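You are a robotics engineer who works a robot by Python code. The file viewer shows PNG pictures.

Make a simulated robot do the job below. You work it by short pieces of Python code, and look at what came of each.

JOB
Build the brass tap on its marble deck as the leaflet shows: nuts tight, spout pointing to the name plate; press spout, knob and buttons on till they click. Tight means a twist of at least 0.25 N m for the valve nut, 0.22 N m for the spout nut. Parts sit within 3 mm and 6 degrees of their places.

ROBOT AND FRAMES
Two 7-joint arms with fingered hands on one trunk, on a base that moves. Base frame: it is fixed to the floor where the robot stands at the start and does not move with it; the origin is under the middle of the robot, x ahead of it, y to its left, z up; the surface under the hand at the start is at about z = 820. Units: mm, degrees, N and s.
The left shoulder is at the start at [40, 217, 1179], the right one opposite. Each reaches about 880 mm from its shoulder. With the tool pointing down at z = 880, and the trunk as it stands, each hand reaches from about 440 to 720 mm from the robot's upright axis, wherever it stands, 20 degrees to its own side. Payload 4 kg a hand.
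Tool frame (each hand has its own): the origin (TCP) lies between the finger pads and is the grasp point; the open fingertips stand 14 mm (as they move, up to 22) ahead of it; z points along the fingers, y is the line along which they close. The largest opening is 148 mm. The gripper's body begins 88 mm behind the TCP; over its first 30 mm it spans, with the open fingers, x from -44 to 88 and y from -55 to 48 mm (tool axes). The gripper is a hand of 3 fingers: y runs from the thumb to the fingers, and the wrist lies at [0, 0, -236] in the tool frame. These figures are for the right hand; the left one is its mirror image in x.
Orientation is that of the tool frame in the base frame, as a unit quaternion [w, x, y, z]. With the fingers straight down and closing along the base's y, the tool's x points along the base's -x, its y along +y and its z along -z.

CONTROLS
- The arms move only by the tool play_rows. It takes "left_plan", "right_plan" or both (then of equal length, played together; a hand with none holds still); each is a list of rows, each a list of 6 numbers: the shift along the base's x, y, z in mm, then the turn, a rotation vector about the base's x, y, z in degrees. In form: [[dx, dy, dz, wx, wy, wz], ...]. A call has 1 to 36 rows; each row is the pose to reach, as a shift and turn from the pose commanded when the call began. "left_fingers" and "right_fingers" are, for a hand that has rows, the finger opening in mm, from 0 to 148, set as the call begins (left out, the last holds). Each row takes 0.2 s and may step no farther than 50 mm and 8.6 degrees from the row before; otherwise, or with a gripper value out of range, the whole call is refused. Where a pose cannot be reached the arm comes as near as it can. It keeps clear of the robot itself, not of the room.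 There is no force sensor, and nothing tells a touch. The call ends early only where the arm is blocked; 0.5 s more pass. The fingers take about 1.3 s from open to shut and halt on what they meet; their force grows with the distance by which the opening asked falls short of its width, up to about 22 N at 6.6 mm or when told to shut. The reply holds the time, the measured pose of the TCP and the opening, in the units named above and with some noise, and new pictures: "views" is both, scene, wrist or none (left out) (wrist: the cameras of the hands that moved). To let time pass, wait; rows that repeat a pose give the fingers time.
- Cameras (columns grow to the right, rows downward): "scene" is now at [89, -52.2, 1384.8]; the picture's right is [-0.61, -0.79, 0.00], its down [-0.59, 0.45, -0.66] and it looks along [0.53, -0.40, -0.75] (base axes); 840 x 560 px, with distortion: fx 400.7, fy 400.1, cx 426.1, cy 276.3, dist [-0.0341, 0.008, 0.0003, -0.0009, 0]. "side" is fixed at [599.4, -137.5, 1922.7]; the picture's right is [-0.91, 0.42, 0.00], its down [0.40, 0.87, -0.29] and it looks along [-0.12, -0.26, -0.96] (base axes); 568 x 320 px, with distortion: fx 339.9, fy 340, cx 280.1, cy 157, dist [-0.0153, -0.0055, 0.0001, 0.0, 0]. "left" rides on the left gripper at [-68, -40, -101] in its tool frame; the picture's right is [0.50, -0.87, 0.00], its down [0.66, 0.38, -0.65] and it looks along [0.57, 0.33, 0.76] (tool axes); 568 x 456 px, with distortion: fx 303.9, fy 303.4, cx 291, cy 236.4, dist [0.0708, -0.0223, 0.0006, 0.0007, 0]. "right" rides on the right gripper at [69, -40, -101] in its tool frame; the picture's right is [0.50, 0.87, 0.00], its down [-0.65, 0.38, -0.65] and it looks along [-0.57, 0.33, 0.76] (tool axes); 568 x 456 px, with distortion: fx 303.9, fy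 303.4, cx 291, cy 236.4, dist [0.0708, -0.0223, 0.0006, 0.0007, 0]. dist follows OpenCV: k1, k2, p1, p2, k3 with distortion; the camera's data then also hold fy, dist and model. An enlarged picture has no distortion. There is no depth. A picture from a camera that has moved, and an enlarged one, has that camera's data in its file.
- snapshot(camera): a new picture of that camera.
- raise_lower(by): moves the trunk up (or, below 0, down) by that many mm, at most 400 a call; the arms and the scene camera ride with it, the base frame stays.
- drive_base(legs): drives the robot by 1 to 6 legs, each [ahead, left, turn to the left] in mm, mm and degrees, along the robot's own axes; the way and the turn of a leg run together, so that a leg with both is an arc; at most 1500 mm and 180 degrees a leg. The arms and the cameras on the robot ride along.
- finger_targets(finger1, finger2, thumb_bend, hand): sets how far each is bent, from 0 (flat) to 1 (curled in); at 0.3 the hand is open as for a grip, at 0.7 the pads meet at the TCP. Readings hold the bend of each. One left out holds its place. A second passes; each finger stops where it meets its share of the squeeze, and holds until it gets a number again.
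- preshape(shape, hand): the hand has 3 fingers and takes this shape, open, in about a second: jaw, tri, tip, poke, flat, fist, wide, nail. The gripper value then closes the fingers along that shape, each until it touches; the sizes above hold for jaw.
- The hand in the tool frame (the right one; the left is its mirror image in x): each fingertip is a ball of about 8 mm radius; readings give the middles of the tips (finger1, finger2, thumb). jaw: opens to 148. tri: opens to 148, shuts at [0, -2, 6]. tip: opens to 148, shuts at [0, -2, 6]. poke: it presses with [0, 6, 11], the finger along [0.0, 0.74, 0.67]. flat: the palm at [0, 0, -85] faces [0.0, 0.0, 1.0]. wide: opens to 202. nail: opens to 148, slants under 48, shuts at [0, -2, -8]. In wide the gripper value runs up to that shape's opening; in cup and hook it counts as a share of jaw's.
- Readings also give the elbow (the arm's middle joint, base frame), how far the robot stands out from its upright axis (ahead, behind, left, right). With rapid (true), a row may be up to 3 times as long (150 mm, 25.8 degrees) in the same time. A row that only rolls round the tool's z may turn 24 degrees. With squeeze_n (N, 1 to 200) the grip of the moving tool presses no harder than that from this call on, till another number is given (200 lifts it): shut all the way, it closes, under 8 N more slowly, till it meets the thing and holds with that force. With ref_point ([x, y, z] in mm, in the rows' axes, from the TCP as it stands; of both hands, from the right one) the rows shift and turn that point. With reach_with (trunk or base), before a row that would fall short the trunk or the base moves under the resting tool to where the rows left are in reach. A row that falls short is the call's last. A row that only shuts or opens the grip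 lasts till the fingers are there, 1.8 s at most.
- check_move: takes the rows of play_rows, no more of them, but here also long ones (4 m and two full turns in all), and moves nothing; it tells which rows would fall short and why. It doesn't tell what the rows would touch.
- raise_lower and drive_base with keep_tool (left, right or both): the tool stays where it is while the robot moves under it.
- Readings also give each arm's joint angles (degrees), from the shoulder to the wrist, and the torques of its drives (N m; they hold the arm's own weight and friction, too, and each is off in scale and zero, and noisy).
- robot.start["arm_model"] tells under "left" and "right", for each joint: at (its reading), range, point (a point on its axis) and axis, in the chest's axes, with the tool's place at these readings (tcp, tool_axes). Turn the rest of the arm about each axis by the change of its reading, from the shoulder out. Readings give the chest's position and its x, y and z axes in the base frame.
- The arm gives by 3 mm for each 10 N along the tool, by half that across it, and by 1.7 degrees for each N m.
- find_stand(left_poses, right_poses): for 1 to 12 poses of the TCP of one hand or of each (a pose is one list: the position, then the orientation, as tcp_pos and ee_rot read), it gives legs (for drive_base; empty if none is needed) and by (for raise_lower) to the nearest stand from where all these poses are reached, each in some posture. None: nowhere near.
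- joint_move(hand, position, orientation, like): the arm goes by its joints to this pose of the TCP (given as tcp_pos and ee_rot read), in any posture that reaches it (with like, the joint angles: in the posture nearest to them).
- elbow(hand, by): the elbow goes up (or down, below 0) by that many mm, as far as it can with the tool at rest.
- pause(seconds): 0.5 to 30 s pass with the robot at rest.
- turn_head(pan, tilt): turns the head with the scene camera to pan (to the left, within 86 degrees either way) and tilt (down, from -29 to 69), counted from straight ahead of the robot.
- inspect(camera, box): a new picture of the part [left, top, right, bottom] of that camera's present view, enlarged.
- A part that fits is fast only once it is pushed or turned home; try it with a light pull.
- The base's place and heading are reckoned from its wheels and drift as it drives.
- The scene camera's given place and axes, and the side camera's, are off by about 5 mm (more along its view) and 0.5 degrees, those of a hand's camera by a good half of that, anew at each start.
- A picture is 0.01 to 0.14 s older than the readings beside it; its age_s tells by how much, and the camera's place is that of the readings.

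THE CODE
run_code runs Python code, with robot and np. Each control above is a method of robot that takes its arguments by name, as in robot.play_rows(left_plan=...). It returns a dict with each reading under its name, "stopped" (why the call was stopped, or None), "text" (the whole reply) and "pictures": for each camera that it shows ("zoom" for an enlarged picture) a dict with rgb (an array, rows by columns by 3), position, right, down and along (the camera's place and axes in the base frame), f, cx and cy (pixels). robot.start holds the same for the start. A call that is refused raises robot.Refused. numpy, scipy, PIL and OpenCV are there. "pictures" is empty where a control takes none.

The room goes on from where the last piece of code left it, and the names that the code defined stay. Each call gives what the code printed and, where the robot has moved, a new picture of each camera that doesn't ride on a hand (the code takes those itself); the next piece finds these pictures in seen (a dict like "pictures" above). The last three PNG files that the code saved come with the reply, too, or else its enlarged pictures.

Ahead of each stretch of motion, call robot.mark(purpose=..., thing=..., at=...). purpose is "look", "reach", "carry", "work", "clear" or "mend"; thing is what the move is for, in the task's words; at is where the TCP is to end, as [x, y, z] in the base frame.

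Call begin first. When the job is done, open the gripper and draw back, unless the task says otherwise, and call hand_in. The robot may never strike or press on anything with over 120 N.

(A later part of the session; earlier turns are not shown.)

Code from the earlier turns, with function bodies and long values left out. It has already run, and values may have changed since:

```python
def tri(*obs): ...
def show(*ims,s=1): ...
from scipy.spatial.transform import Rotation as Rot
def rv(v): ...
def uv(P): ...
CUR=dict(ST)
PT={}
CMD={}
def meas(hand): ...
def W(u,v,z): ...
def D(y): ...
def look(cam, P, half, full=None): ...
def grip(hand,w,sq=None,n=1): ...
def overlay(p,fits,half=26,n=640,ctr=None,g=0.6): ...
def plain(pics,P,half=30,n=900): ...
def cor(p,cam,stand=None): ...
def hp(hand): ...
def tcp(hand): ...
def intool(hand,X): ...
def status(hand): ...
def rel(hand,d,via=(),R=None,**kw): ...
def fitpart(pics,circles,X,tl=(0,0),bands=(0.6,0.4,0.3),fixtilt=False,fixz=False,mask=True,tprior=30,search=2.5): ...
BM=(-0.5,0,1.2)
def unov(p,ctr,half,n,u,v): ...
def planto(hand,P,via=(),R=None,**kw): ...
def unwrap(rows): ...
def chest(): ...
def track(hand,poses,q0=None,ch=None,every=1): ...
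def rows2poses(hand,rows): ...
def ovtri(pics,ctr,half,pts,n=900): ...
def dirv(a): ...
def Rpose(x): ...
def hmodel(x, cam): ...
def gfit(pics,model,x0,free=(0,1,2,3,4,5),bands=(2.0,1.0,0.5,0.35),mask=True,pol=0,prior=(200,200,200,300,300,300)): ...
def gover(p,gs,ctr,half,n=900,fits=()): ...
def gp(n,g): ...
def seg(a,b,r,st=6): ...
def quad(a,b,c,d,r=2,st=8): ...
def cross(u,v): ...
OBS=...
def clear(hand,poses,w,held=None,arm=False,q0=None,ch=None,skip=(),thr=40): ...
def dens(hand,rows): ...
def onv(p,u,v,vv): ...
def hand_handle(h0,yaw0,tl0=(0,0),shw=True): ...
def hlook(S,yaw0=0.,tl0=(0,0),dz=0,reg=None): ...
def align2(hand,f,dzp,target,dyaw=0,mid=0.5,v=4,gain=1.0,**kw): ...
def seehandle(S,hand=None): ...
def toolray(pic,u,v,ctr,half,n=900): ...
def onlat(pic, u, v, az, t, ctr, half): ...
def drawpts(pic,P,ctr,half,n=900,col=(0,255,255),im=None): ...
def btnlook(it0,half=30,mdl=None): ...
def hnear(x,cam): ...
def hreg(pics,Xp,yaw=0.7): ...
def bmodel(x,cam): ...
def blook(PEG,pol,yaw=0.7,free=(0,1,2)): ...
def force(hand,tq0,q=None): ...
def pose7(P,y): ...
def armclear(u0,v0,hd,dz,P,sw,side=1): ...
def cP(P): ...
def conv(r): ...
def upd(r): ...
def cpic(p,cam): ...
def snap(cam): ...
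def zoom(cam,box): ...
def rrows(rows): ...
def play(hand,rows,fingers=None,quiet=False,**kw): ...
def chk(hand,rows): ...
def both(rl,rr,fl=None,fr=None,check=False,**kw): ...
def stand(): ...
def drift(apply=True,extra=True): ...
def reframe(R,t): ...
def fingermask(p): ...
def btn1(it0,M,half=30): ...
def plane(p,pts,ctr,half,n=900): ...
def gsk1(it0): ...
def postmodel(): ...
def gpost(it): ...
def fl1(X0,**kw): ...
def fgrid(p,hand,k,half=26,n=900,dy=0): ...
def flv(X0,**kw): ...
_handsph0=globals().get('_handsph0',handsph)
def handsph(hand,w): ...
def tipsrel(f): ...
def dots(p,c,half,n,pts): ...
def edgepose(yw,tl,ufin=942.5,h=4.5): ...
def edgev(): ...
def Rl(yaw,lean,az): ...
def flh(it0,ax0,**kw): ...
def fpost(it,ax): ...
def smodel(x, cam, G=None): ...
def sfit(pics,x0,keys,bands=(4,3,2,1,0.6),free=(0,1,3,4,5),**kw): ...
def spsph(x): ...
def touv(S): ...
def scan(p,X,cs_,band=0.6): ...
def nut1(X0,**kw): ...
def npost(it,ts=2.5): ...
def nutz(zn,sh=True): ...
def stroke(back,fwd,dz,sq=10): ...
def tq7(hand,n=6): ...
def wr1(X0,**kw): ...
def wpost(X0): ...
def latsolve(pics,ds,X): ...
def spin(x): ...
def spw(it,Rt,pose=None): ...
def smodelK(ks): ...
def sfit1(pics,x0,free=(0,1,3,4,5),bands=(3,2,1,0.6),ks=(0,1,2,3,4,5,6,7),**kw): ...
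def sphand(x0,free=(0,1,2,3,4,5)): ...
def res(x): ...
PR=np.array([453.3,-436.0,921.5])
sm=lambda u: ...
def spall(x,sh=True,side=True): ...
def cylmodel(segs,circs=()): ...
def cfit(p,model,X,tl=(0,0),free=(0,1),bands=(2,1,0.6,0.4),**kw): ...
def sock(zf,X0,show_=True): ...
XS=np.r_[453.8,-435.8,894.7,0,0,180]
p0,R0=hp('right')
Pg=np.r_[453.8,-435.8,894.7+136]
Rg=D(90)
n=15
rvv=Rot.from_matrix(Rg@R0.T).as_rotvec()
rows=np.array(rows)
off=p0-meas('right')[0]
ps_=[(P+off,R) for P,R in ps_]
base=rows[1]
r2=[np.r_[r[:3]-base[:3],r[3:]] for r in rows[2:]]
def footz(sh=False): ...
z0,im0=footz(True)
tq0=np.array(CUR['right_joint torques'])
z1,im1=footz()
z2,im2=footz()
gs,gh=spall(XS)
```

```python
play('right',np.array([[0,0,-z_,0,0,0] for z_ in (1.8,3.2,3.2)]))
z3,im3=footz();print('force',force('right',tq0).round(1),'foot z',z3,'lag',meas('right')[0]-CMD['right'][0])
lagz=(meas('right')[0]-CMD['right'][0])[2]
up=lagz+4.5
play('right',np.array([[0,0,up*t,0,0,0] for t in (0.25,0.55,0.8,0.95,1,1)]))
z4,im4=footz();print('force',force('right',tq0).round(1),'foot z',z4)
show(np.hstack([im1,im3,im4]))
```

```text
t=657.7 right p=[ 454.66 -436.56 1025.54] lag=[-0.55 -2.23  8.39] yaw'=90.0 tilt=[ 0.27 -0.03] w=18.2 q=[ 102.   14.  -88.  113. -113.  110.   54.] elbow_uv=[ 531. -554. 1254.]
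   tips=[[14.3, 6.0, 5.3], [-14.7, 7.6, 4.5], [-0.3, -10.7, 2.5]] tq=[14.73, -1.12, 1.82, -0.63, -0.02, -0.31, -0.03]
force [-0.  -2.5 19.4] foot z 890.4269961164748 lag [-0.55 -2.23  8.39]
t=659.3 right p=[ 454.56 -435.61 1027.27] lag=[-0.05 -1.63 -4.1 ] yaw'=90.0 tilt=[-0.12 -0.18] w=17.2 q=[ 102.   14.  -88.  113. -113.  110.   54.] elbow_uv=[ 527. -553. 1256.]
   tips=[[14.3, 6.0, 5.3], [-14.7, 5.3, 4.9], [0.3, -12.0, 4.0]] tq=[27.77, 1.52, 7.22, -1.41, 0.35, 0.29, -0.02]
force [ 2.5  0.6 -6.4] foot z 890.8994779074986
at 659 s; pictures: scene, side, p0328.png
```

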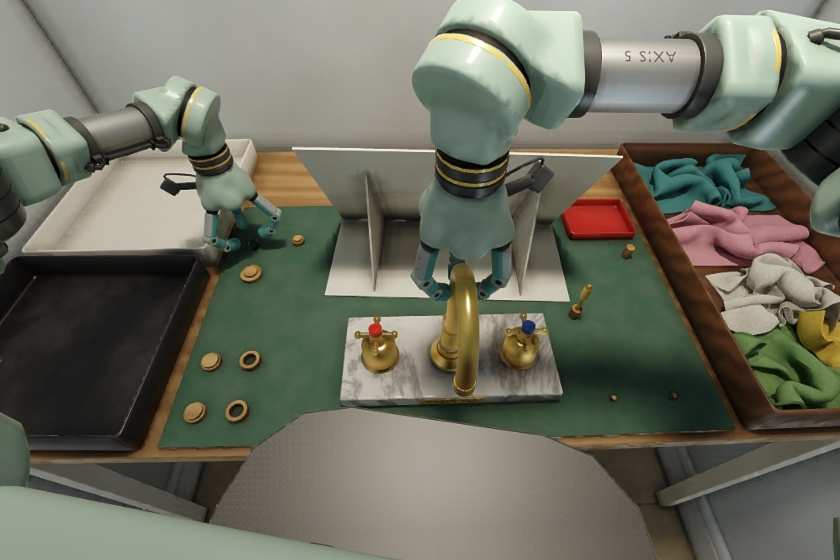

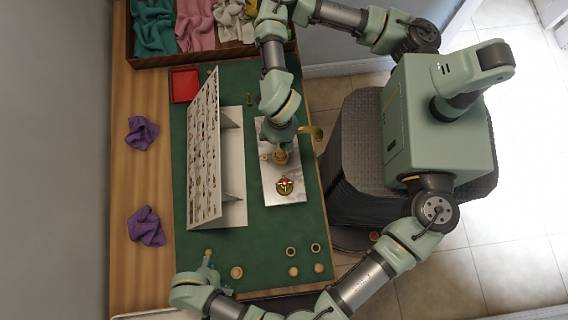

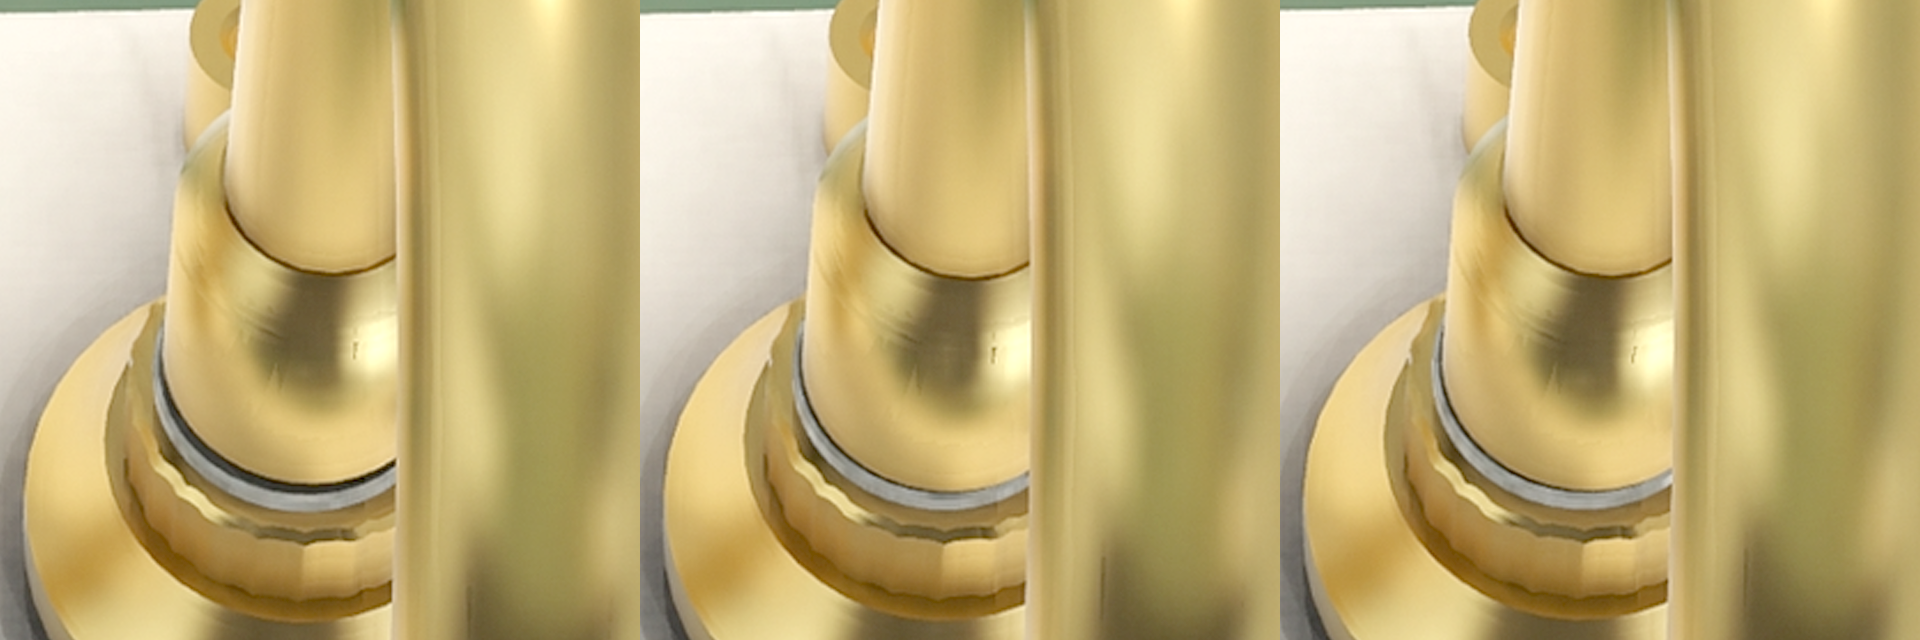

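```python
XS=np.r_[454.0,-435.6,893.2,0,0,180];OBS['spout']=touv(spsph(XS))
cr=W(647,-491,872);pr=cor(look('scene',cr,60),'scene');ps=cor(look('side',cr,60),'side')
RDG=dict(head0=-29.5,head1=-7.5)
def rmodelf(zs=(-62,-33),circ=True):
    return cylmodel([(6,-27,-10),(3,zs[0],zs[1])],[(6,-29.3,-55,55),(5.8,-7.6,-70,70),(2.3,0,110,250)] if circ else [])
RT=PT['rod'].copy()
g=cfit([pr,ps],rmodelf(),RT,free=(0,1,2,3,4),bands=(3,2,1,0.6,0.4),mask=False);print(g['X'],uv(g['X']),g['tl'],g['mad'],g['bias'])
show(np.hstack([gover(p,[g],cr,48,n=900) for p in (pr,ps)]))
print(OBS['rod'][[0,-1]],OBS['guide'][[0,-1]],OBS['gusset'][OBS['gusset'][:,1]<-300][:,:3].min(0),OBS['gusset'][OBS['gusset'][:,1]<-300][:,:3].max(0))
```

```text
[ 467.03 -665.61  910.5 ] [ 648.14 -490.98  910.5 ] [ 0.73 -1.27] 0.03057804836453162 [(0, 0, 24, -0.02), (0, 1, 23, -0.01), (0, 10, 22, 0.05), (0, 11, 28, -0.08), (0, 12, 29, -0.01), (1, 0, 24, 0.01), (1, 1, 24, 0.01), (1, 10, 19, 0.02), (1, 11, 29, -0.0), (1, 12, 29, 0.02)]
[[ 647. -491.  830.    6.]
 [ 647. -491.  906.    6.]] [[ 618. -276.  855.    8.]
 [ 618. -276.  868.    8.]] [ 695.39 -416.5   829.5 ] [ 760.39 -412.5  1025.46]
at 659 s; pictures: p0329.png
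```

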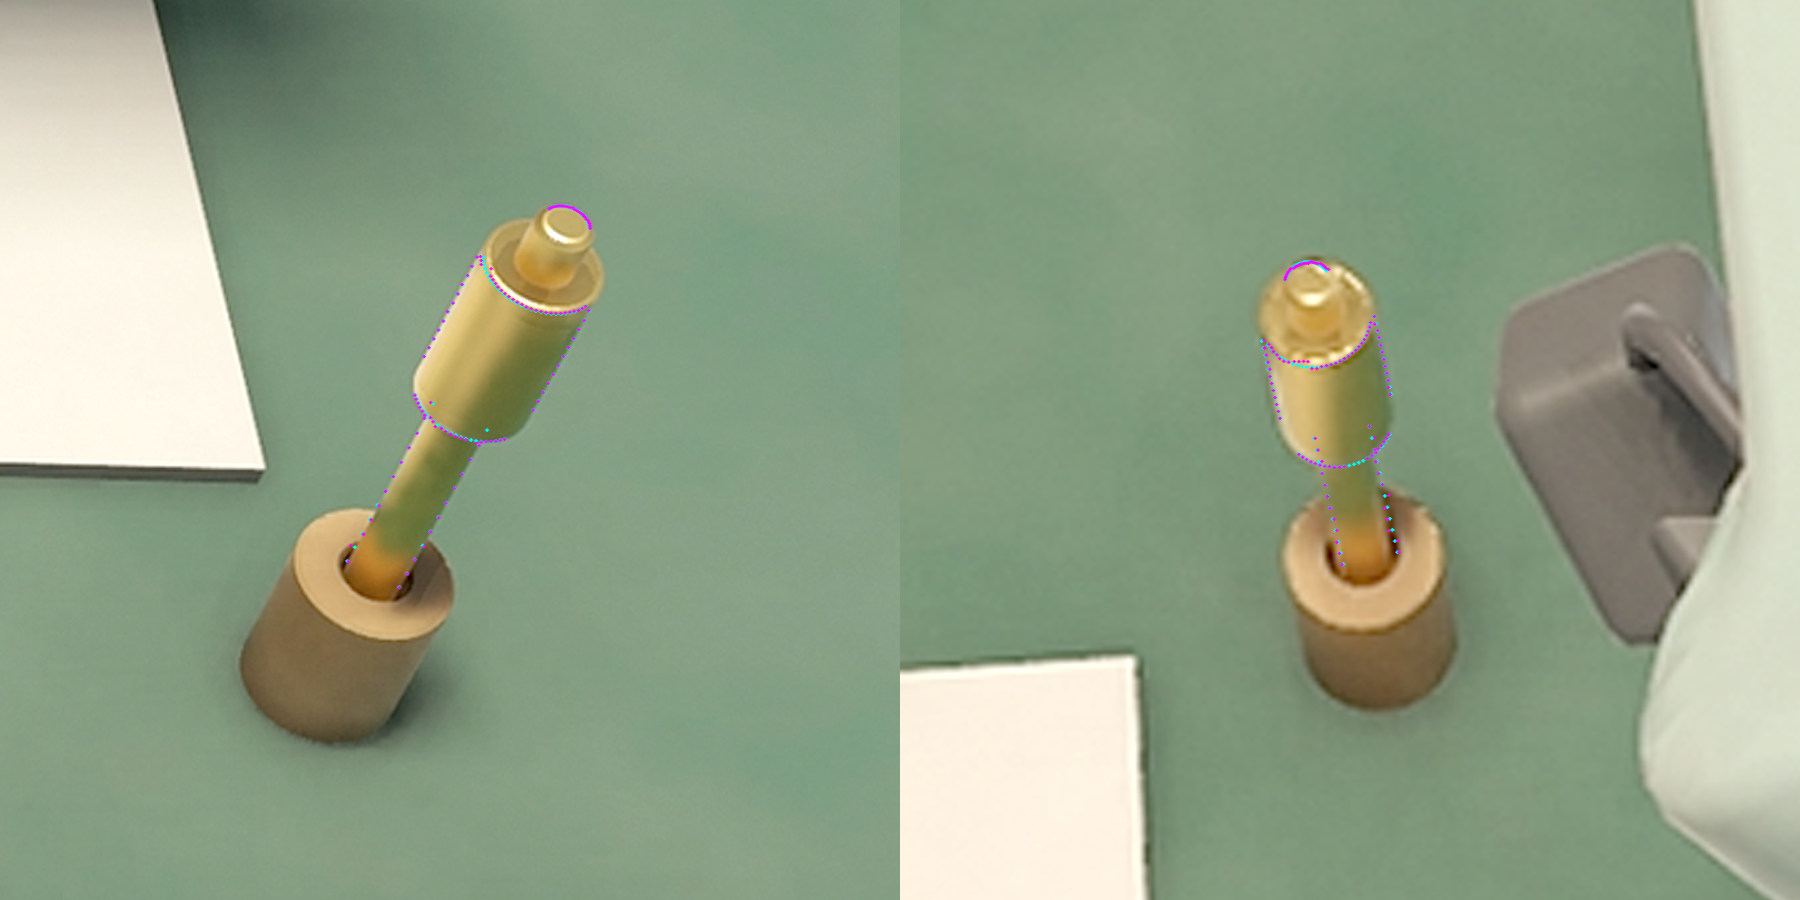

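```python
RX=g['x'].copy();RT=g['X'].copy()
_hs_old=_handsph0
def _handsph0(hand,w):
    S=_hs_old(hand,w);S=S[S[:,3]<50]
    B=np.r_[[[0,32,-108,16],[0,30,-122,17],[0,-34,-120,19],[28,0,-106,17],[-28,0,-106,17],[0,0,-125,42]],seg((0,0,-150),(0,0,-195),39,12),[[0,0,-240,62]]]
    return np.r_[S,B]
Rr=rv(np.radians([-RX[4],RX[3],0.]))@Rl(0,5,270)
Gc=RT+Rpose(RX)@[0,0,-17.5];Pr=Gc-Rr@[0,0,8]
p=tcp('right')
rows=planto('right',Pr-Rr@[0,0,36],via=[p+dirv(0)*22+[0,0,25],W(612,-285,1082),W(625,-380,1060),W(640,-480,990)],R=Rr,v=30,w=8,blend=30,rspan=(0.35,0.92))
ps_=rows2poses('right',rows);print(len(rows));track('right',ps_,every=3)
clear('right',ps_[:6],50,arm=True,thr=25);clear('right',ps_[6:],34,arm=True,thr=25);clear('right',[(Pr,Rr)],34,arm=True,thr=35)
GU=np.array([504.1,-451.4,874.6])
for lean in (5,7,9):
    for zt in (938,962):
        R=Rl(90,lean,0);P=np.r_[GU[:2],zt-17.5]-R@[0,0,8];print(lean,zt,end=' ');clear('right',[(P,R)],26,arm=True,thr=35,skip=('post','flange','guide'))
chk('right',rows)
```

```text
22
0 [ 572. -277. 1031.] [ 102.   14.  -88.  112. -113.  110.   52.] 0.0 elbow [ 532. -552. 1260.]
3 [ 602. -282. 1068.] [ 107.   14.  -88.  103. -110.  112.   43.] 0.0 elbow [ 526. -549. 1287.]
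6 [ 618. -324. 1072.] [ 108.   19.  -90.  102. -109.  113.   37.] 0.0 elbow [ 512. -581. 1290.]
9 [ 625. -373. 1059.] [ 105.   26.  -90.  103. -111.  113.   48.] 0.0 elbow [ 496. -621. 1273.]
12 [ 632. -417. 1034.] [ 101.   32.  -89.  103. -114.  113.   65.] 0.0 elbow [ 479. -655. 1245.]
15 [ 638. -459. 1004.] [  96.   38.  -88.  102. -117.  112.   83.] 0.0 elbow [ 460. -683. 1215.]
18 [ 645. -488.  964.] [  89.   42.  -85.  100. -120.  110.  102.] 0.0 elbow [ 444. -701. 1180.]
21 [ 650. -496.  936.] [  86.   42.  -86.   99. -121.  107.  102.] 0.0 elbow [ 442. -702. 1164.]
{'spout': (11.2, 1, [562, -244, 1032])}
{'leaflet': (22.4, 12, [649, -502, 1088]), 'rod': (17.6, 15, [624, -480, 929])}
{'leaflet': (17.0, 0, [652, -517, 1140]), 'rod': (12.4, 0, [648, -520, 888])}
5 938 {'spout': (5.2, 0, [596, -276, 1039])}
5 962 {'spout': (11.4, 0, [596, -276, 1063])}
7 938 {'spout': (9.4, 0, [600, -276, 1040])}
7 962 {'leaflet': (33.2, 0, [680, -356, 1066]), 'spout': (15.5, 0, [600, -276, 1064])}
9 938 {'spout': (13.6, 0, [604, -276, 1040])}
9 962 {'leaflet': (30.6, 0, [684, -356, 1064]), 'spout': (19.6, 0, [604, -276, 1064])}
22 every row is in reach
at 659 s; pictures: scene, side
```

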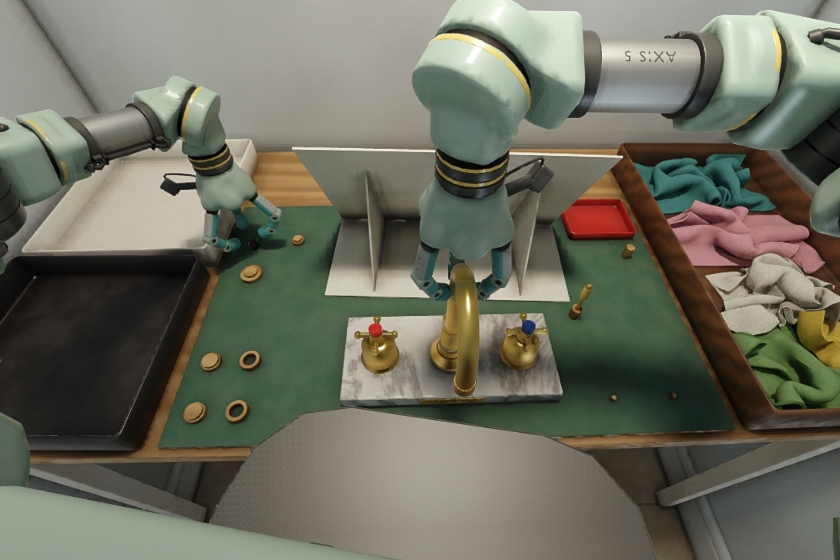

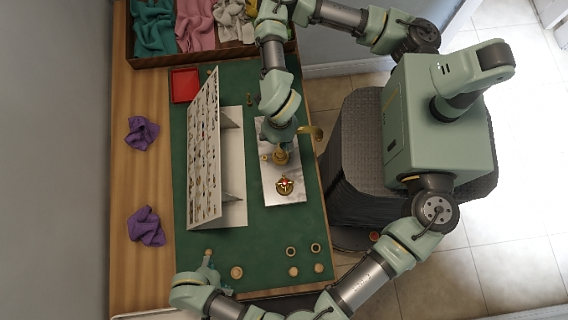

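```python
robot.mark(purpose='clear',thing='spout',at=[float(v) for v in W(612,-285,1082)])
play('right',np.array([[0,0,z_,0,0,0] for z_ in (-3,-3.5,-3.5)]),50)
p=tcp('right')
rows=planto('right',Pr-Rr@[0,0,36],via=[p+dirv(0)*22+[0,0,25],W(614,-283,1082),W(628,-380,1060),W(640,-480,990)],R=Rr,v=30,w=8,blend=30,rspan=(0.35,0.92))
c=clear('right',rows2poses('right',rows),50,arm=True,thr=25)
if min(v[0] for v in c.values())>8:
    robot.mark(purpose='reach',thing='lift rod',at=[float(v) for v in Pr])
    play('right',rows)
    c0=RT-[0,0,25];ph=cor(look('right',c0,50),'right');pr=cor(look('scene',c0,60),'scene')
    g=cfit([ph],rmodelf(),RT,tl=RX[3:5],free=(0,1),bands=(3,2,1,0.6,0.4));print(g['X'],uv(g['X']),g['tl'],g['mad'],g['bias'])
    g2=cfit([ph],rmodelf(),g['X'],tl=RX[3:5],free=(0,1,2,3,4),bands=(1,0.6,0.4));print(g2['X'],g2['tl'],g2['mad'])
    show(np.hstack([gover(ph,[g],c0,45,n=900),gover(pr,[],c0,55,n=900)]))
    gs,gh=None,None
    c2=XS[:3]+Rpose(XS)@[45,0,85];S=cor(look('scene',c2,150),'scene');S3=cor(look('side',c2,160),'side');gs=sfit1([S,S3],XS,free=(0,1,2,3,4,5),bands=(3,2,1,0.6))
```

```text
t=660.5 right p=[ 453.48 -436.44 1027.04] lag=[-1.65 -0.73 -1.3 ] yaw'=90.1 tilt=[-0.03 -0.17] w=49.8 q=[ 102.   14.  -88.  113. -113.  110.   54.] elbow_uv=[ 531. -556. 1259.]
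   tips=[[26.9, 14.6, 6.0], [-28.4, 14.5, 6.6], [-0.3, -32.8, 5.7]] tq=[23.22, 0.1, 5.39, -1.6, -0.04, -0.03, -0.01]
{'leaflet': (17.4, 10, [688, -415, 1091]), 'rod': (24.8, 21, [616, -475, 929]), 'spout': (11.2, 2, [572, -245, 1045])}
t=666.0 right p=[ 467.85 -667.94  936.34] lag=[-0.94  0.06 -0.24] yaw'=0.1 tilt=[0.72 6.14] w=49.7 q=[  85.   42.  -84.  100. -123.  108.  103.] elbow_uv=[ 442. -704. 1160.]
   tips=[[27.7, 15.9, 5.5], [-28.0, 15.7, 5.9], [-0.3, -32.8, 5.7]] tq=[24.7, 0.24, 5.7, -0.28, 0.01, 0.0, -0.08]
[ 466.12 -664.11  910.5 ] [ 646.82 -489.83  910.5 ] [ 0.73 -1.27] 0.10917889377019607 [(0, 0, 24, -0.01), (0, 1, 11, -0.02), (0, 10, 17, 0.4), (0, 11, 29, 0.04), (0, 12, 29, 0.04)]
[ 465.78 -663.85  910.99] [1.13 0.56] 0.03809908448129647
foot [ 455.15 -435.44  893.4 ] [ 566.5 -275.5  893.4] tilt [-0.46 -0.03] yaw 179.6 mad 0.13
at 666 s; pictures: scene, side, p0330.png
```

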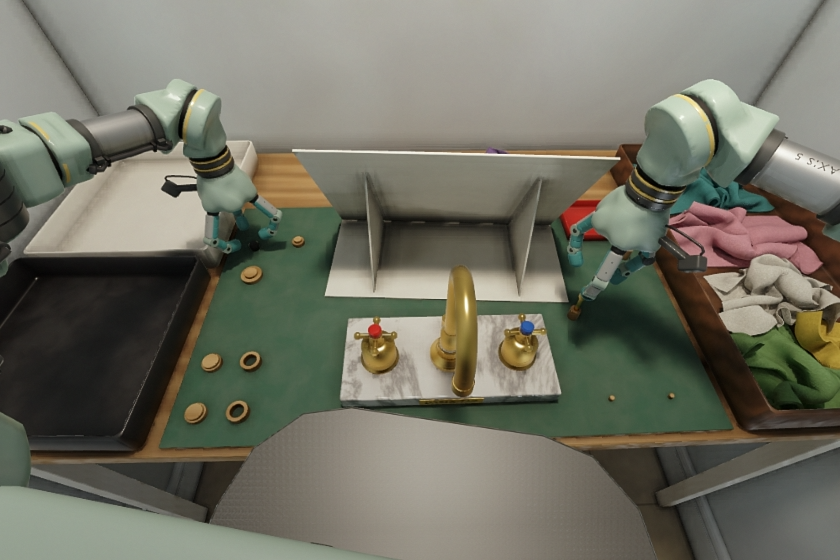

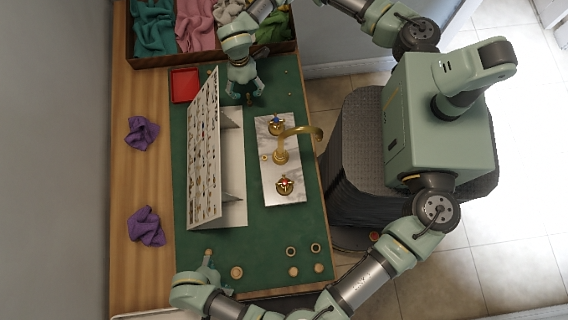

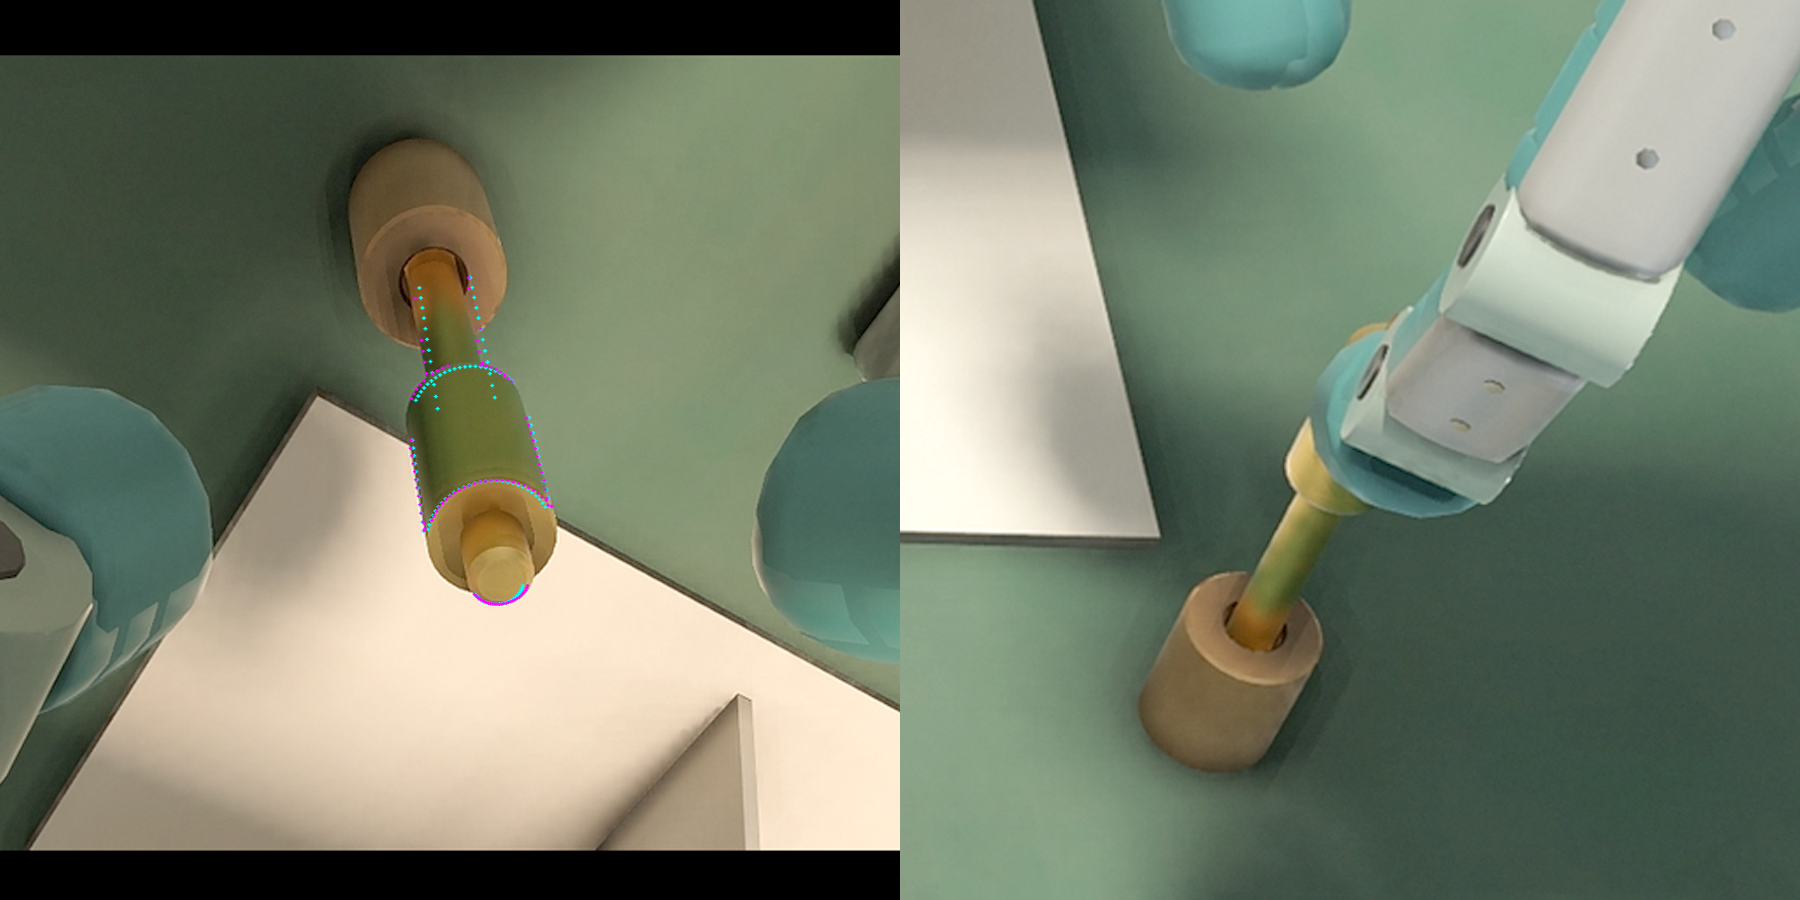

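```python
RX=g2['x'].copy();RT=g2['X'].copy();Gc=RT+Rpose(RX)@[0,0,-17.5];p,R=hp('right');Pr=Gc-R@[0,0,8]
robot.mark(purpose='reach',thing='lift rod',at=[float(v) for v in Pr])
d=Pr-p;rel('right',d,via=[d-R@[0,0,22]],v=8,blend=8,fingers=28)
def rodhand(x0,zs=(-60,-34),free=(0,1,2,3,4),model=None):
    c0=x0[:3]+Rpose(x0)@[0,0,-30];ph=cor(look('right',c0,52),'right')
    g=cfit([ph],model or cylmodel([(6,-27,-10),(3,zs[0],zs[1])],[(6,-29.3,-50,50),(5.8,-7.3,-70,70),(2.3,0,110,250)]),x0[:3],tl=x0[3:5],free=free,bands=(2,1,0.6,0.4))
    it,Rt=spin(g['x']);print('rod top',g['X'].round(2),'tilt',g['tl'].round(2),'mad %.2f'%g['mad'],'in tool: top',it.round(2),'grip',(it+Rt@[0,0,-17.5]).round(2),'axis',np.degrees(-Rt[:2,2]).round(1))
    return g,gover(ph,[g],c0,45,n=900)
g,im=rodhand(RX);show(im)
```

```text
t=667.8 right p=[ 465.29 -663.21  903.69] lag=[-1.22 -0.3  -0.44] yaw'=0.2 tilt=[0.82 6.14] w=28.1 q=[  81.   42.  -85.  100. -125.  104.  105.] elbow_uv=[ 440. -703. 1138.]
   tips=[[18.8, 10.8, 6.4], [-19.5, 11.6, 5.8], [-0.4, -21.7, 5.8]] tq=[23.94, 1.81, 5.79, 0.53, -0.01, -0.08, 0.02]
rod top [ 461.95 -664.26  912.23] tilt [-10.06  -3.65] mad 0.11 in tool: top [ 3.03 -1.09 -8.65] grip [ 0.13 -0.95  8.61] axis [-9.5  0.5]
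at 668 s; pictures: scene, side, p0331.png
```

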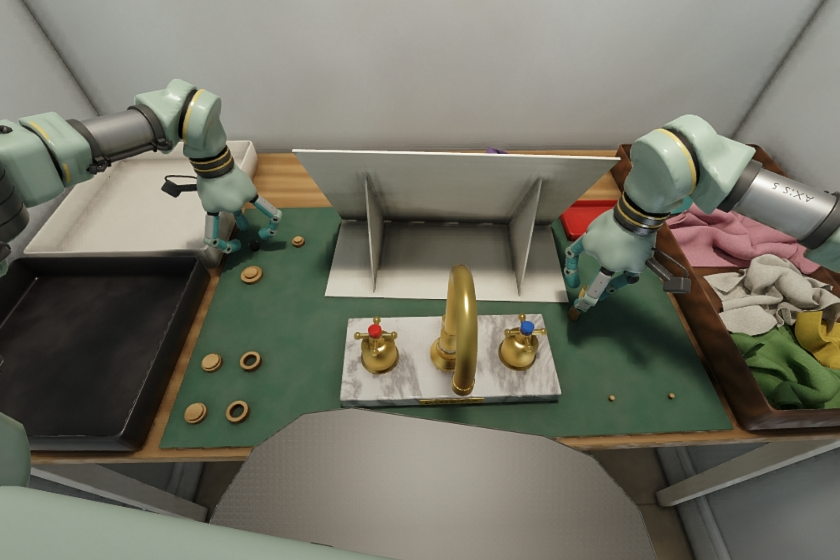

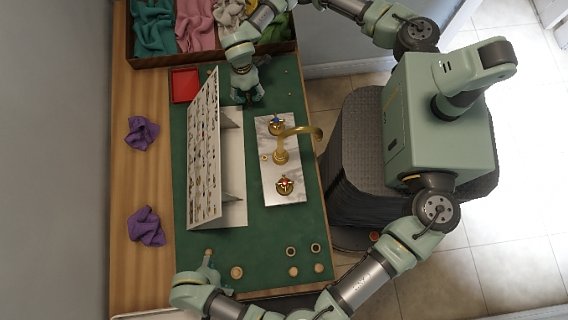

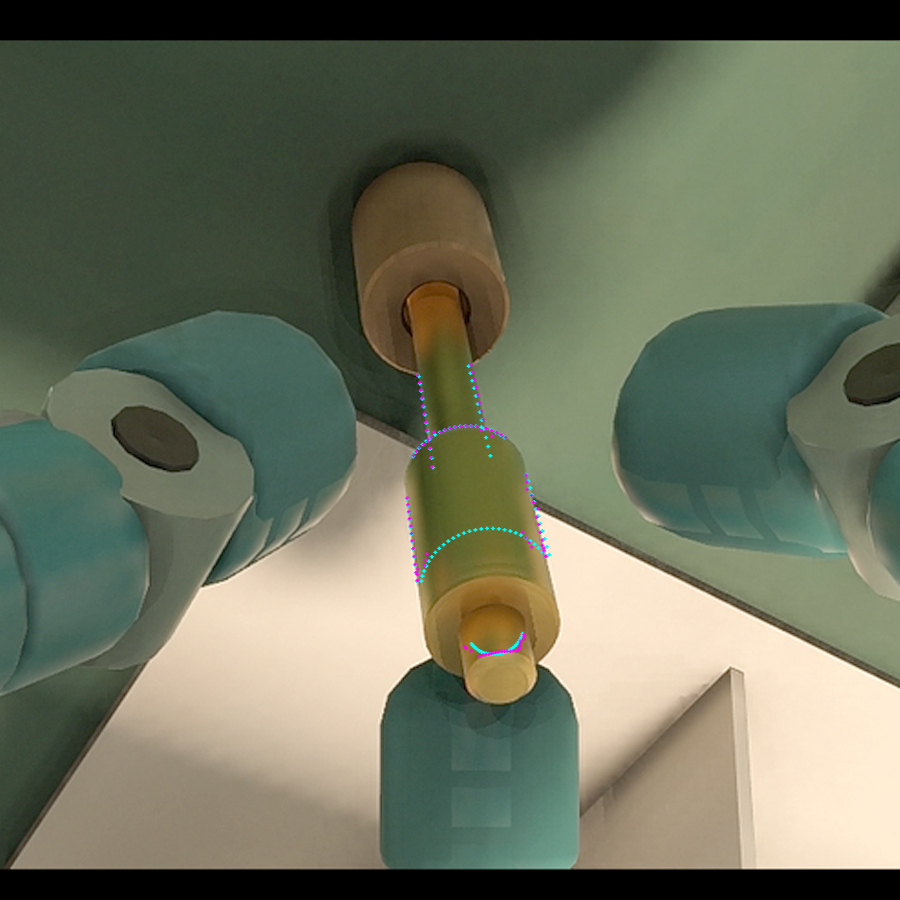

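```python
ph2=g['pics'][0];c0=RT+Rpose(RX)@[0,0,-30]
Xp,e=tri((ph2,*unov(ph2,c0,45,900,501,680)),(ph,*unov(ph,RT*0+np.array([467.03,-665.61,885.5]),45,900,501,578)));print('peg top',Xp,e)
RM_=cylmodel([(6,-27,-10),(3,-60,-40)],[(6,-29.3,-50,50),(5.8,-7.3,-70,70),(2.3,0,110,250)])
def coarse(p,model,X,tl,rad=5):
    best=None;e=(p['position']-X)*[1,1,0];e/=np.linalg.norm(e);n=np.array([-e[1],e[0],0])
    for a in np.arange(-rad,rad+.1,1.25):
        for b in (-1.5,0,1.5):
            g=cfit([p],model,X+a*e+b*n,tl=tl,bands=(1,0.5));sc=sum(x[2] for x in g['bias'])/(g['mad']+0.15)
            if best is None or sc>best[0]: best=(sc,g)
    return best[1]
g=coarse(ph2,RM_,RT,RX[3:5]);print(g['X'],g['mad'],g['bias'])
g3=cfit([ph2],RM_,g['X'],tl=RX[3:5],free=(0,1,2,3,4),bands=(1,0.6,0.4));print(g3['X'],g3['tl'],g3['mad'])
for g_ in (g,g3):
    it,Rt=spin(g_['x']);print('grip in tool',(it+Rt@[0,0,-17.5]).round(2))
show(gover(ph2,[g3],c0,45,n=900))
```

```text
peg top [ 458.05 -666.72  922.84] [0.6179475456718859, 0.6179475456716926]
[ 468.51 -661.74  910.99] 0.14745834876999286 [(0, 0, 24, 0.09), (0, 1, 24, 0.03), (0, 10, 18, 0.23), (0, 11, 27, 0.0), (0, 12, 27, 0.34)]
[ 466.36 -662.78  913.91] [1.22 0.27] 0.03684624795382882
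grip in tool [-2.54  1.01 10.31]
grip in tool [-0.7  -0.23  7.28]
at 668 s; pictures: p0332.png
```

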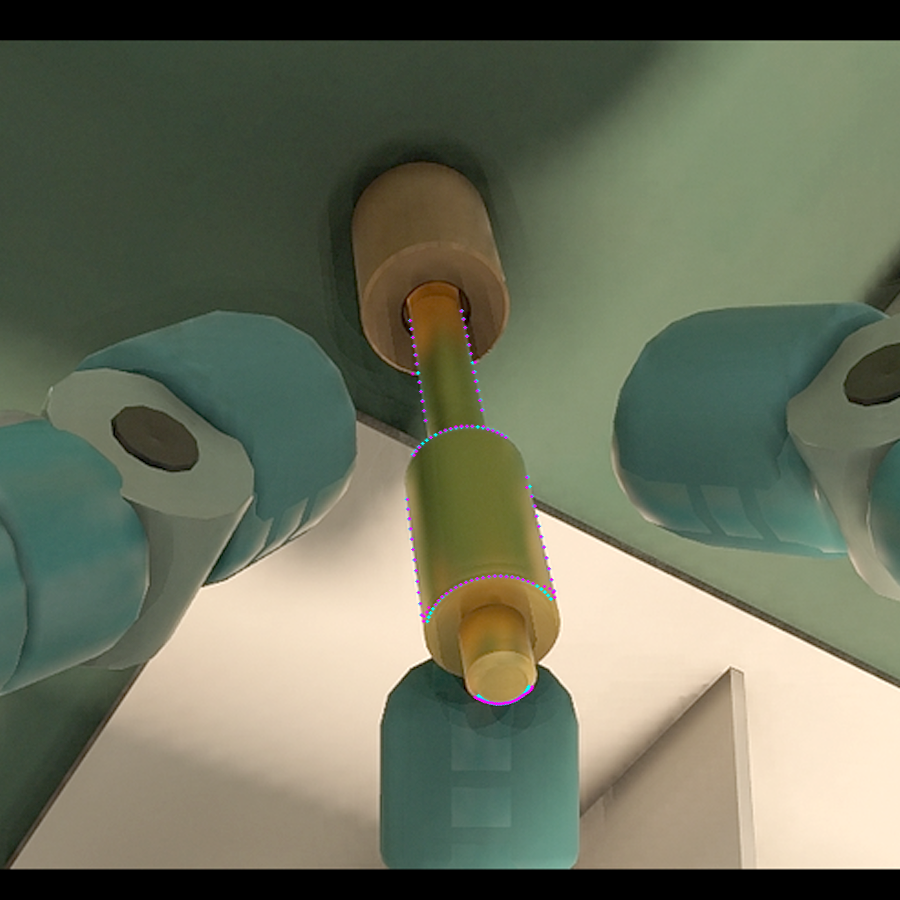

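```python
grip('right',7,sq=200,n=3)
def rodhand(x0,zs=(-75,-40),free=(0,1,2,3,4),tip=None,cs=False):
    c0=x0[:3]+Rpose(x0)@[0,0,-35];ph=cor(look('right',c0,56),'right')
    M=cylmodel([(6,-27,-10),(3,zs[0],zs[1])],[(6,-29.3,-40,40),(5.8,-7.3,-50,50),(2.3,0,110,250)]+([] if tip is None else [(2.6,tip,-60,60)]))
    if cs: x0=coarse(ph,M,x0[:3],x0[3:5],rad=3.75)['x']
    g=cfit([ph],M,x0[:3],tl=x0[3:5],free=free,bands=(1.5,1,0.6,0.4))
    it,Rt=spin(g['x']);print('rod top',g['X'].round(2),'tilt',g['tl'].round(2),'mad %.2f'%g['mad'],'in tool: top',it.round(2),'grip',(it+Rt@[0,0,-17.5]).round(2),'axis',np.degrees(-Rt[:2,2]).round(1),g['bias'])
    return g,gover(ph,[g],c0,48,n=900)
g,im=rodhand(g3['x'],zs=(-60,-40),cs=True);ITR,RTR=spin(g['x'])
robot.mark(purpose='carry',thing='lift rod',at=[float(GU[0]),float(GU[1]),955])
rel('right',np.array([0.4,0.1,30]),v=7)
g,im2=rodhand(spw(ITR,RTR),cs=True)
c0=g['X']-[0,0,45];pr=cor(look('scene',c0,70),'scene')
show(np.hstack([im2,gover(pr,[g],c0,60,n=900)]))
```

```text
t=669.9 right p=[ 465.57 -663.32  904.14] lag=[-1.02 -0.5   0.06] yaw'=0.2 tilt=[0.8 6.1] w=13.2 q=[  81.   42.  -85.  100. -125.  104.  105.] elbow_uv=[ 440. -703. 1138.]
   tips=[[9.0, 5.8, 4.1], [-9.2, 4.5, 4.3], [-0.2, -12.2, 4.4]] tq=[24.01, 0.51, 5.89, 0.04, 0.04, -0.12, -0.05]
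rod top [ 465.54 -664.03  915.74] tilt [ 0.56 -0.95] mad 0.04 in tool: top [  0.03   0.54 -11.61] grip [-0.05 -1.08  5.82] axis [-0.3 -5.3] [(0, 0, 12, 0.01), (0, 1, 23, -0.07), (0, 10, 11, 0.0), (0, 11, 21, 0.01), (0, 12, 29, 0.01)]
t=671.7 right p=[ 464.75 -664.14  932.15] lag=[-2.32 -0.7  -0.44] yaw'=0.1 tilt=[0.72 5.97] w=13.1 q=[  84.   42.  -84.  101. -124.  108.  104.] elbow_uv=[ 437. -708. 1159.]
   tips=[[9.2, 5.3, 4.8], [-9.2, 4.5, 4.3], [-0.2, -12.2, 4.4]] tq=[25.28, 1.33, 5.86, 0.24, 0.06, 0.07, 0.01]
rod top [ 464.43 -665.22  943.89] tilt [ 0.01 -1.84] mad 0.05 in tool: top [  0.21   0.09 -11.79] grip [ 0.03 -1.18  5.66] axis [-0.6 -4.2] [(0, 0, 12, 0.05), (0, 1, 23, -0.07), (0, 10, 11, 0.02), (0, 11, 20, 0.01), (0, 12, 29, 0.01)]
at 672 s; pictures: scene, side, p0333.png
```

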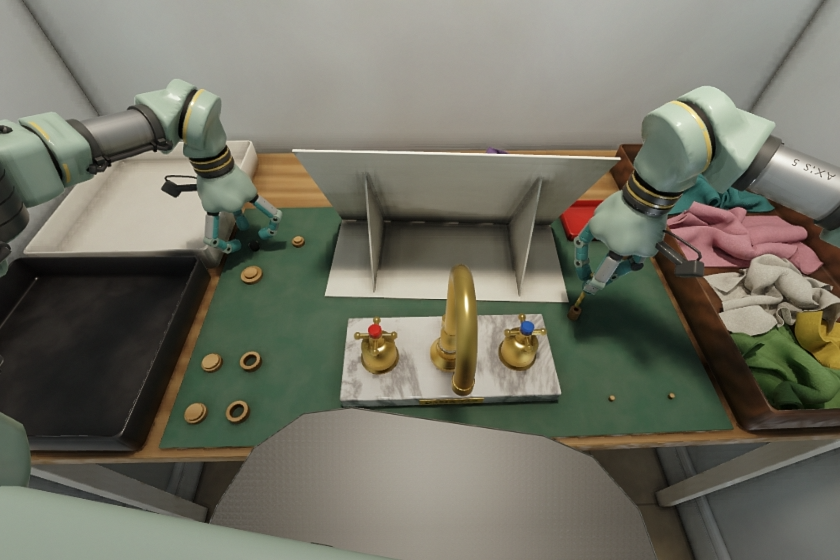

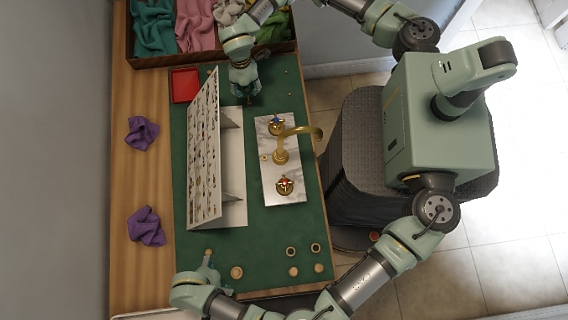

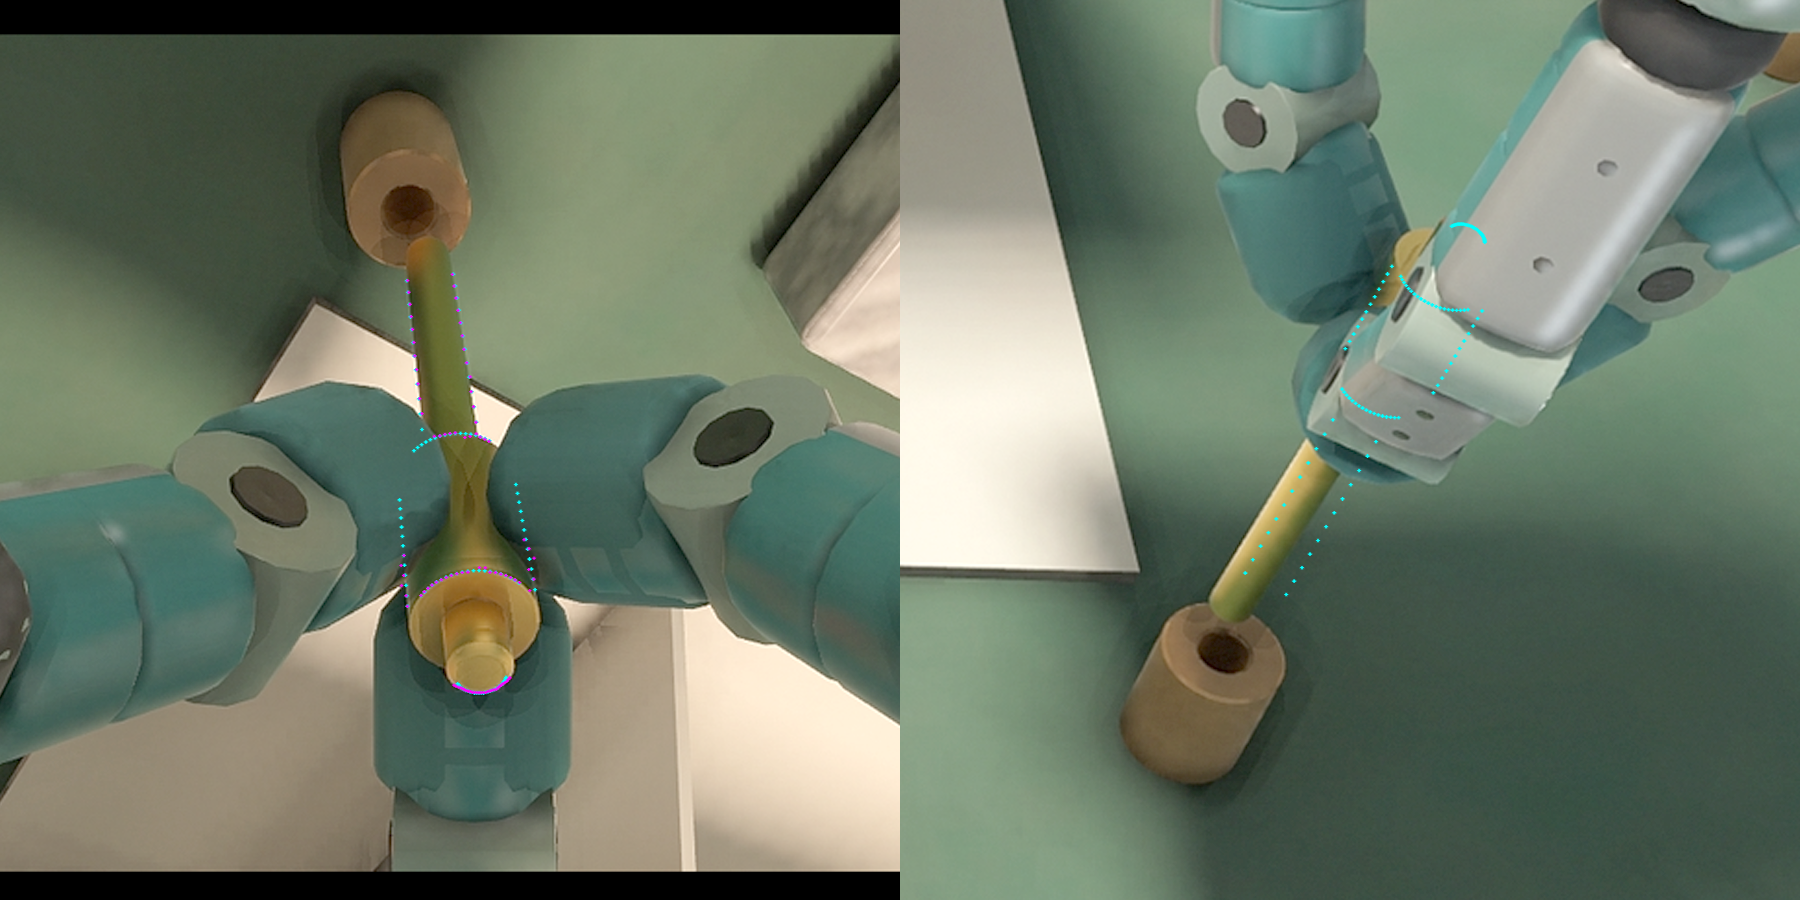

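```python
ph=g['pics'][0]
M2=cylmodel([(3,-80,-45)],[])
tipX,e=tri((ph,*unov(ph,spw(ITR,RTR)[:3]+Rpose(spw(ITR,RTR))@[0,0,-35],48,900,428,252)),(pr,*unov(pr,c0,60,900,1230-900,605)));print('tip',tipX,e,'len',np.linalg.norm(tipX-g['X']))
ITR,RTR=spin(g['x']);p,R=hp('right');ITT=R.T@(tipX-p);print('tip in tool',ITT)
Rg_=Rl(90,6.5,0);Pt=np.r_[GU[:2],886]-Rg_@ITT
held=seg(ITR,ITT,3.5)
rows=planto('right',Pt,via=[W(640,-480,965),W(630,-400,972),W(628,-310,972)],R=Rg_,v=17,w=7,blend=35,rspan=(0.1,0.85))
ps_=rows2poses('right',rows);print(len(rows));track('right',ps_,every=4);c=clear('right',ps_,13,held=held,arm=True,skip=('rod',));r=chk('right',rows)
```

```text
tip [ 466.22 -661.93  859.93] [0.9750567618665067, 0.9750567618666796] len 84.04751852210589
tip in tool [-2.16 -4.91 72.07]
20
0 [ 645. -491.  937.] [  85.   42.  -84.  100. -123.  108.  104.] 0.0 elbow [ 441. -702. 1160.]
4 [ 637. -458.  967.] [  89.   38.  -86.  102. -120.  110.   92.] 0.0 elbow [ 459. -686. 1183.]
8 [ 631. -405.  971.] [  92.   31.  -89.  101. -117.  110.   72.] 0.0 elbow [ 489. -650. 1197.]
12 [ 629. -352.  972.] [  94.   22.  -92.   99. -114.  109.   52.] 0.0 elbow [ 517. -603. 1210.]
16 [ 626. -300.  967.] [  95.   14.  -94.   96. -113.  107.   37.] 0.0 elbow [ 538. -554. 1216.]
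19 [ 621. -279.  958.] [  94.   11.  -94.   96. -114.  107.   40.] 0.0 elbow [ 544. -538. 1208.]
{'leaflet': (17.0, 15, [688, -392, 1084]), 'post': (39.2, 19, [610, -262, 950]), 'guide': (6.3, 19, [618, -277, 886]), 'valveR': (28.3, 10, [628, -376, 916]), 'deck': (28.8, 19, [618, -277, 886]), 'spout': (19.0, 19, [602, -279, 1069]), 'flange': (35.3, 19, [618, -277, 886])}
20 every row is in reach
at 672 s; pictures: scene, side
```

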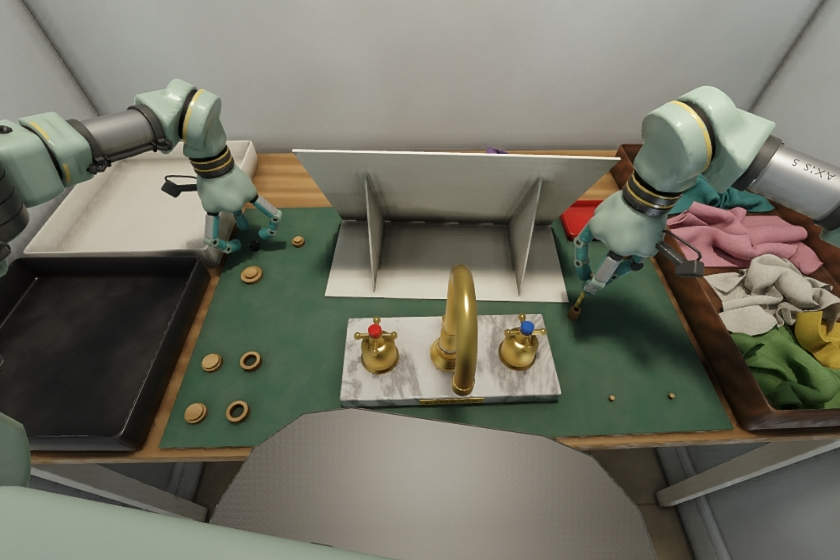

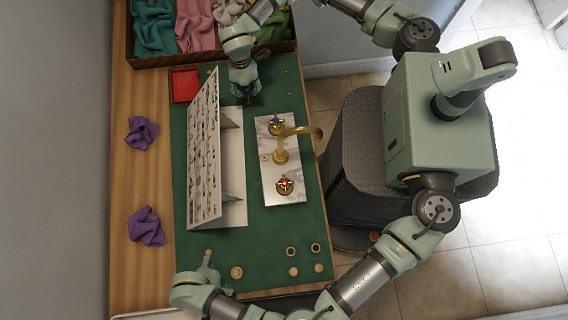

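```python
status('right')
print(len(rows)); print(np.round(np.array(rows),1))
```

```text
t=671.7 right p=[ 464.75 -664.14  932.15] lag=[-2.32 -0.7  -0.44] yaw'=0.1 tilt=[0.72 5.97] w=13.1 q=[  84.   42.  -84.  101. -124.  108.  104.] elbow_uv=[ 437. -708. 1159.]
   tips=[[9.2, 5.3, 4.8], [-9.2, 4.5, 4.3], [-0.2, -12.2, 4.4]] tq=[25.28, 1.33, 5.86, 0.24, 0.06, 0.07, 0.01]
20
[[ -0.3   1.9   4.9   0.   -0.    0. ]
 [ -0.8   5.7  14.8   0.   -0.    0. ]
 [ -1.   12.2  26.3   0.   -0.    2.7]
 [  0.4  23.3  33.3   0.1  -0.1   9.4]
 [  2.7  36.1  35.1   0.2  -0.1  16.1]
 [  5.1  49.1  36.3   0.3  -0.2  22.8]
 [  7.6  62.1  37.4   0.3  -0.3  29.5]
 [ 10.3  75.1  38.4   0.4  -0.3  36.2]
 [ 13.2  88.   39.1   0.5  -0.4  42.9]
 [ 16.4 100.9  39.7   0.6  -0.4  49.6]
 [ 19.8 113.7  40.    0.7  -0.5  56.3]
 [ 23.4 126.5  40.1   0.7  -0.6  63. ]
 [ 27.2 139.2  40.1   0.8  -0.6  69.7]
 [ 31.  151.9  40.1   0.9  -0.7  76.4]
 [ 34.7 164.6  40.    1.   -0.7  83.1]
 [ 37.8 177.4  38.5   1.   -0.8  89.8]
 [ 40.  190.   34.9   1.1  -0.8  90. ]
 [ 41.1 200.5  30.7   1.1  -0.8  90. ]
 [ 41.8 207.5  27.7   1.1  -0.8  90. ]
 [ 42.2 210.9  26.2   1.1  -0.8  90. ]]
at 672 s; pictures: none, as the robot has not moved
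```

```python
robot.mark(purpose='carry',thing='lift rod',at=[506.0,-453.0,950.0])
play('right',rows)
GU=np.array([504.1,-451.4,874.6])
p,R=hp('right');tipP=p+R@ITT;print('tip',tipP.round(1),'top',(p+R@ITR).round(1))
c=GU+[0,0,12]
H=cor(look('right',c,35),'right');S=cor(look('scene',c,35),'scene');S3=cor(look('side',c,35),'side')
plain([H,S,S3],c,half=32,n=640)
```

```text
t=676.9 right p=[ 505.9  -454.47  958.39] lag=[-0.59 -1.17 -0.29] yaw'=89.8 tilt=[-6.5   2.22] w=12.8 q=[  95.   11.  -94.   96. -113.  107.   40.] elbow_uv=[ 542. -539. 1213.]
   tips=[[9.2, 5.3, 4.8], [-9.2, 4.5, 4.3], [-0.2, -12.2, 4.4]] tq=[26.74, 1.02, 5.62, -0.52, 0.06, 0.04, -0.03]
tip [ 503.  -451.1  886.3] top [ 507.1 -455.1  970.1]
at 677 s; pictures: scene, side, p0334.png
```

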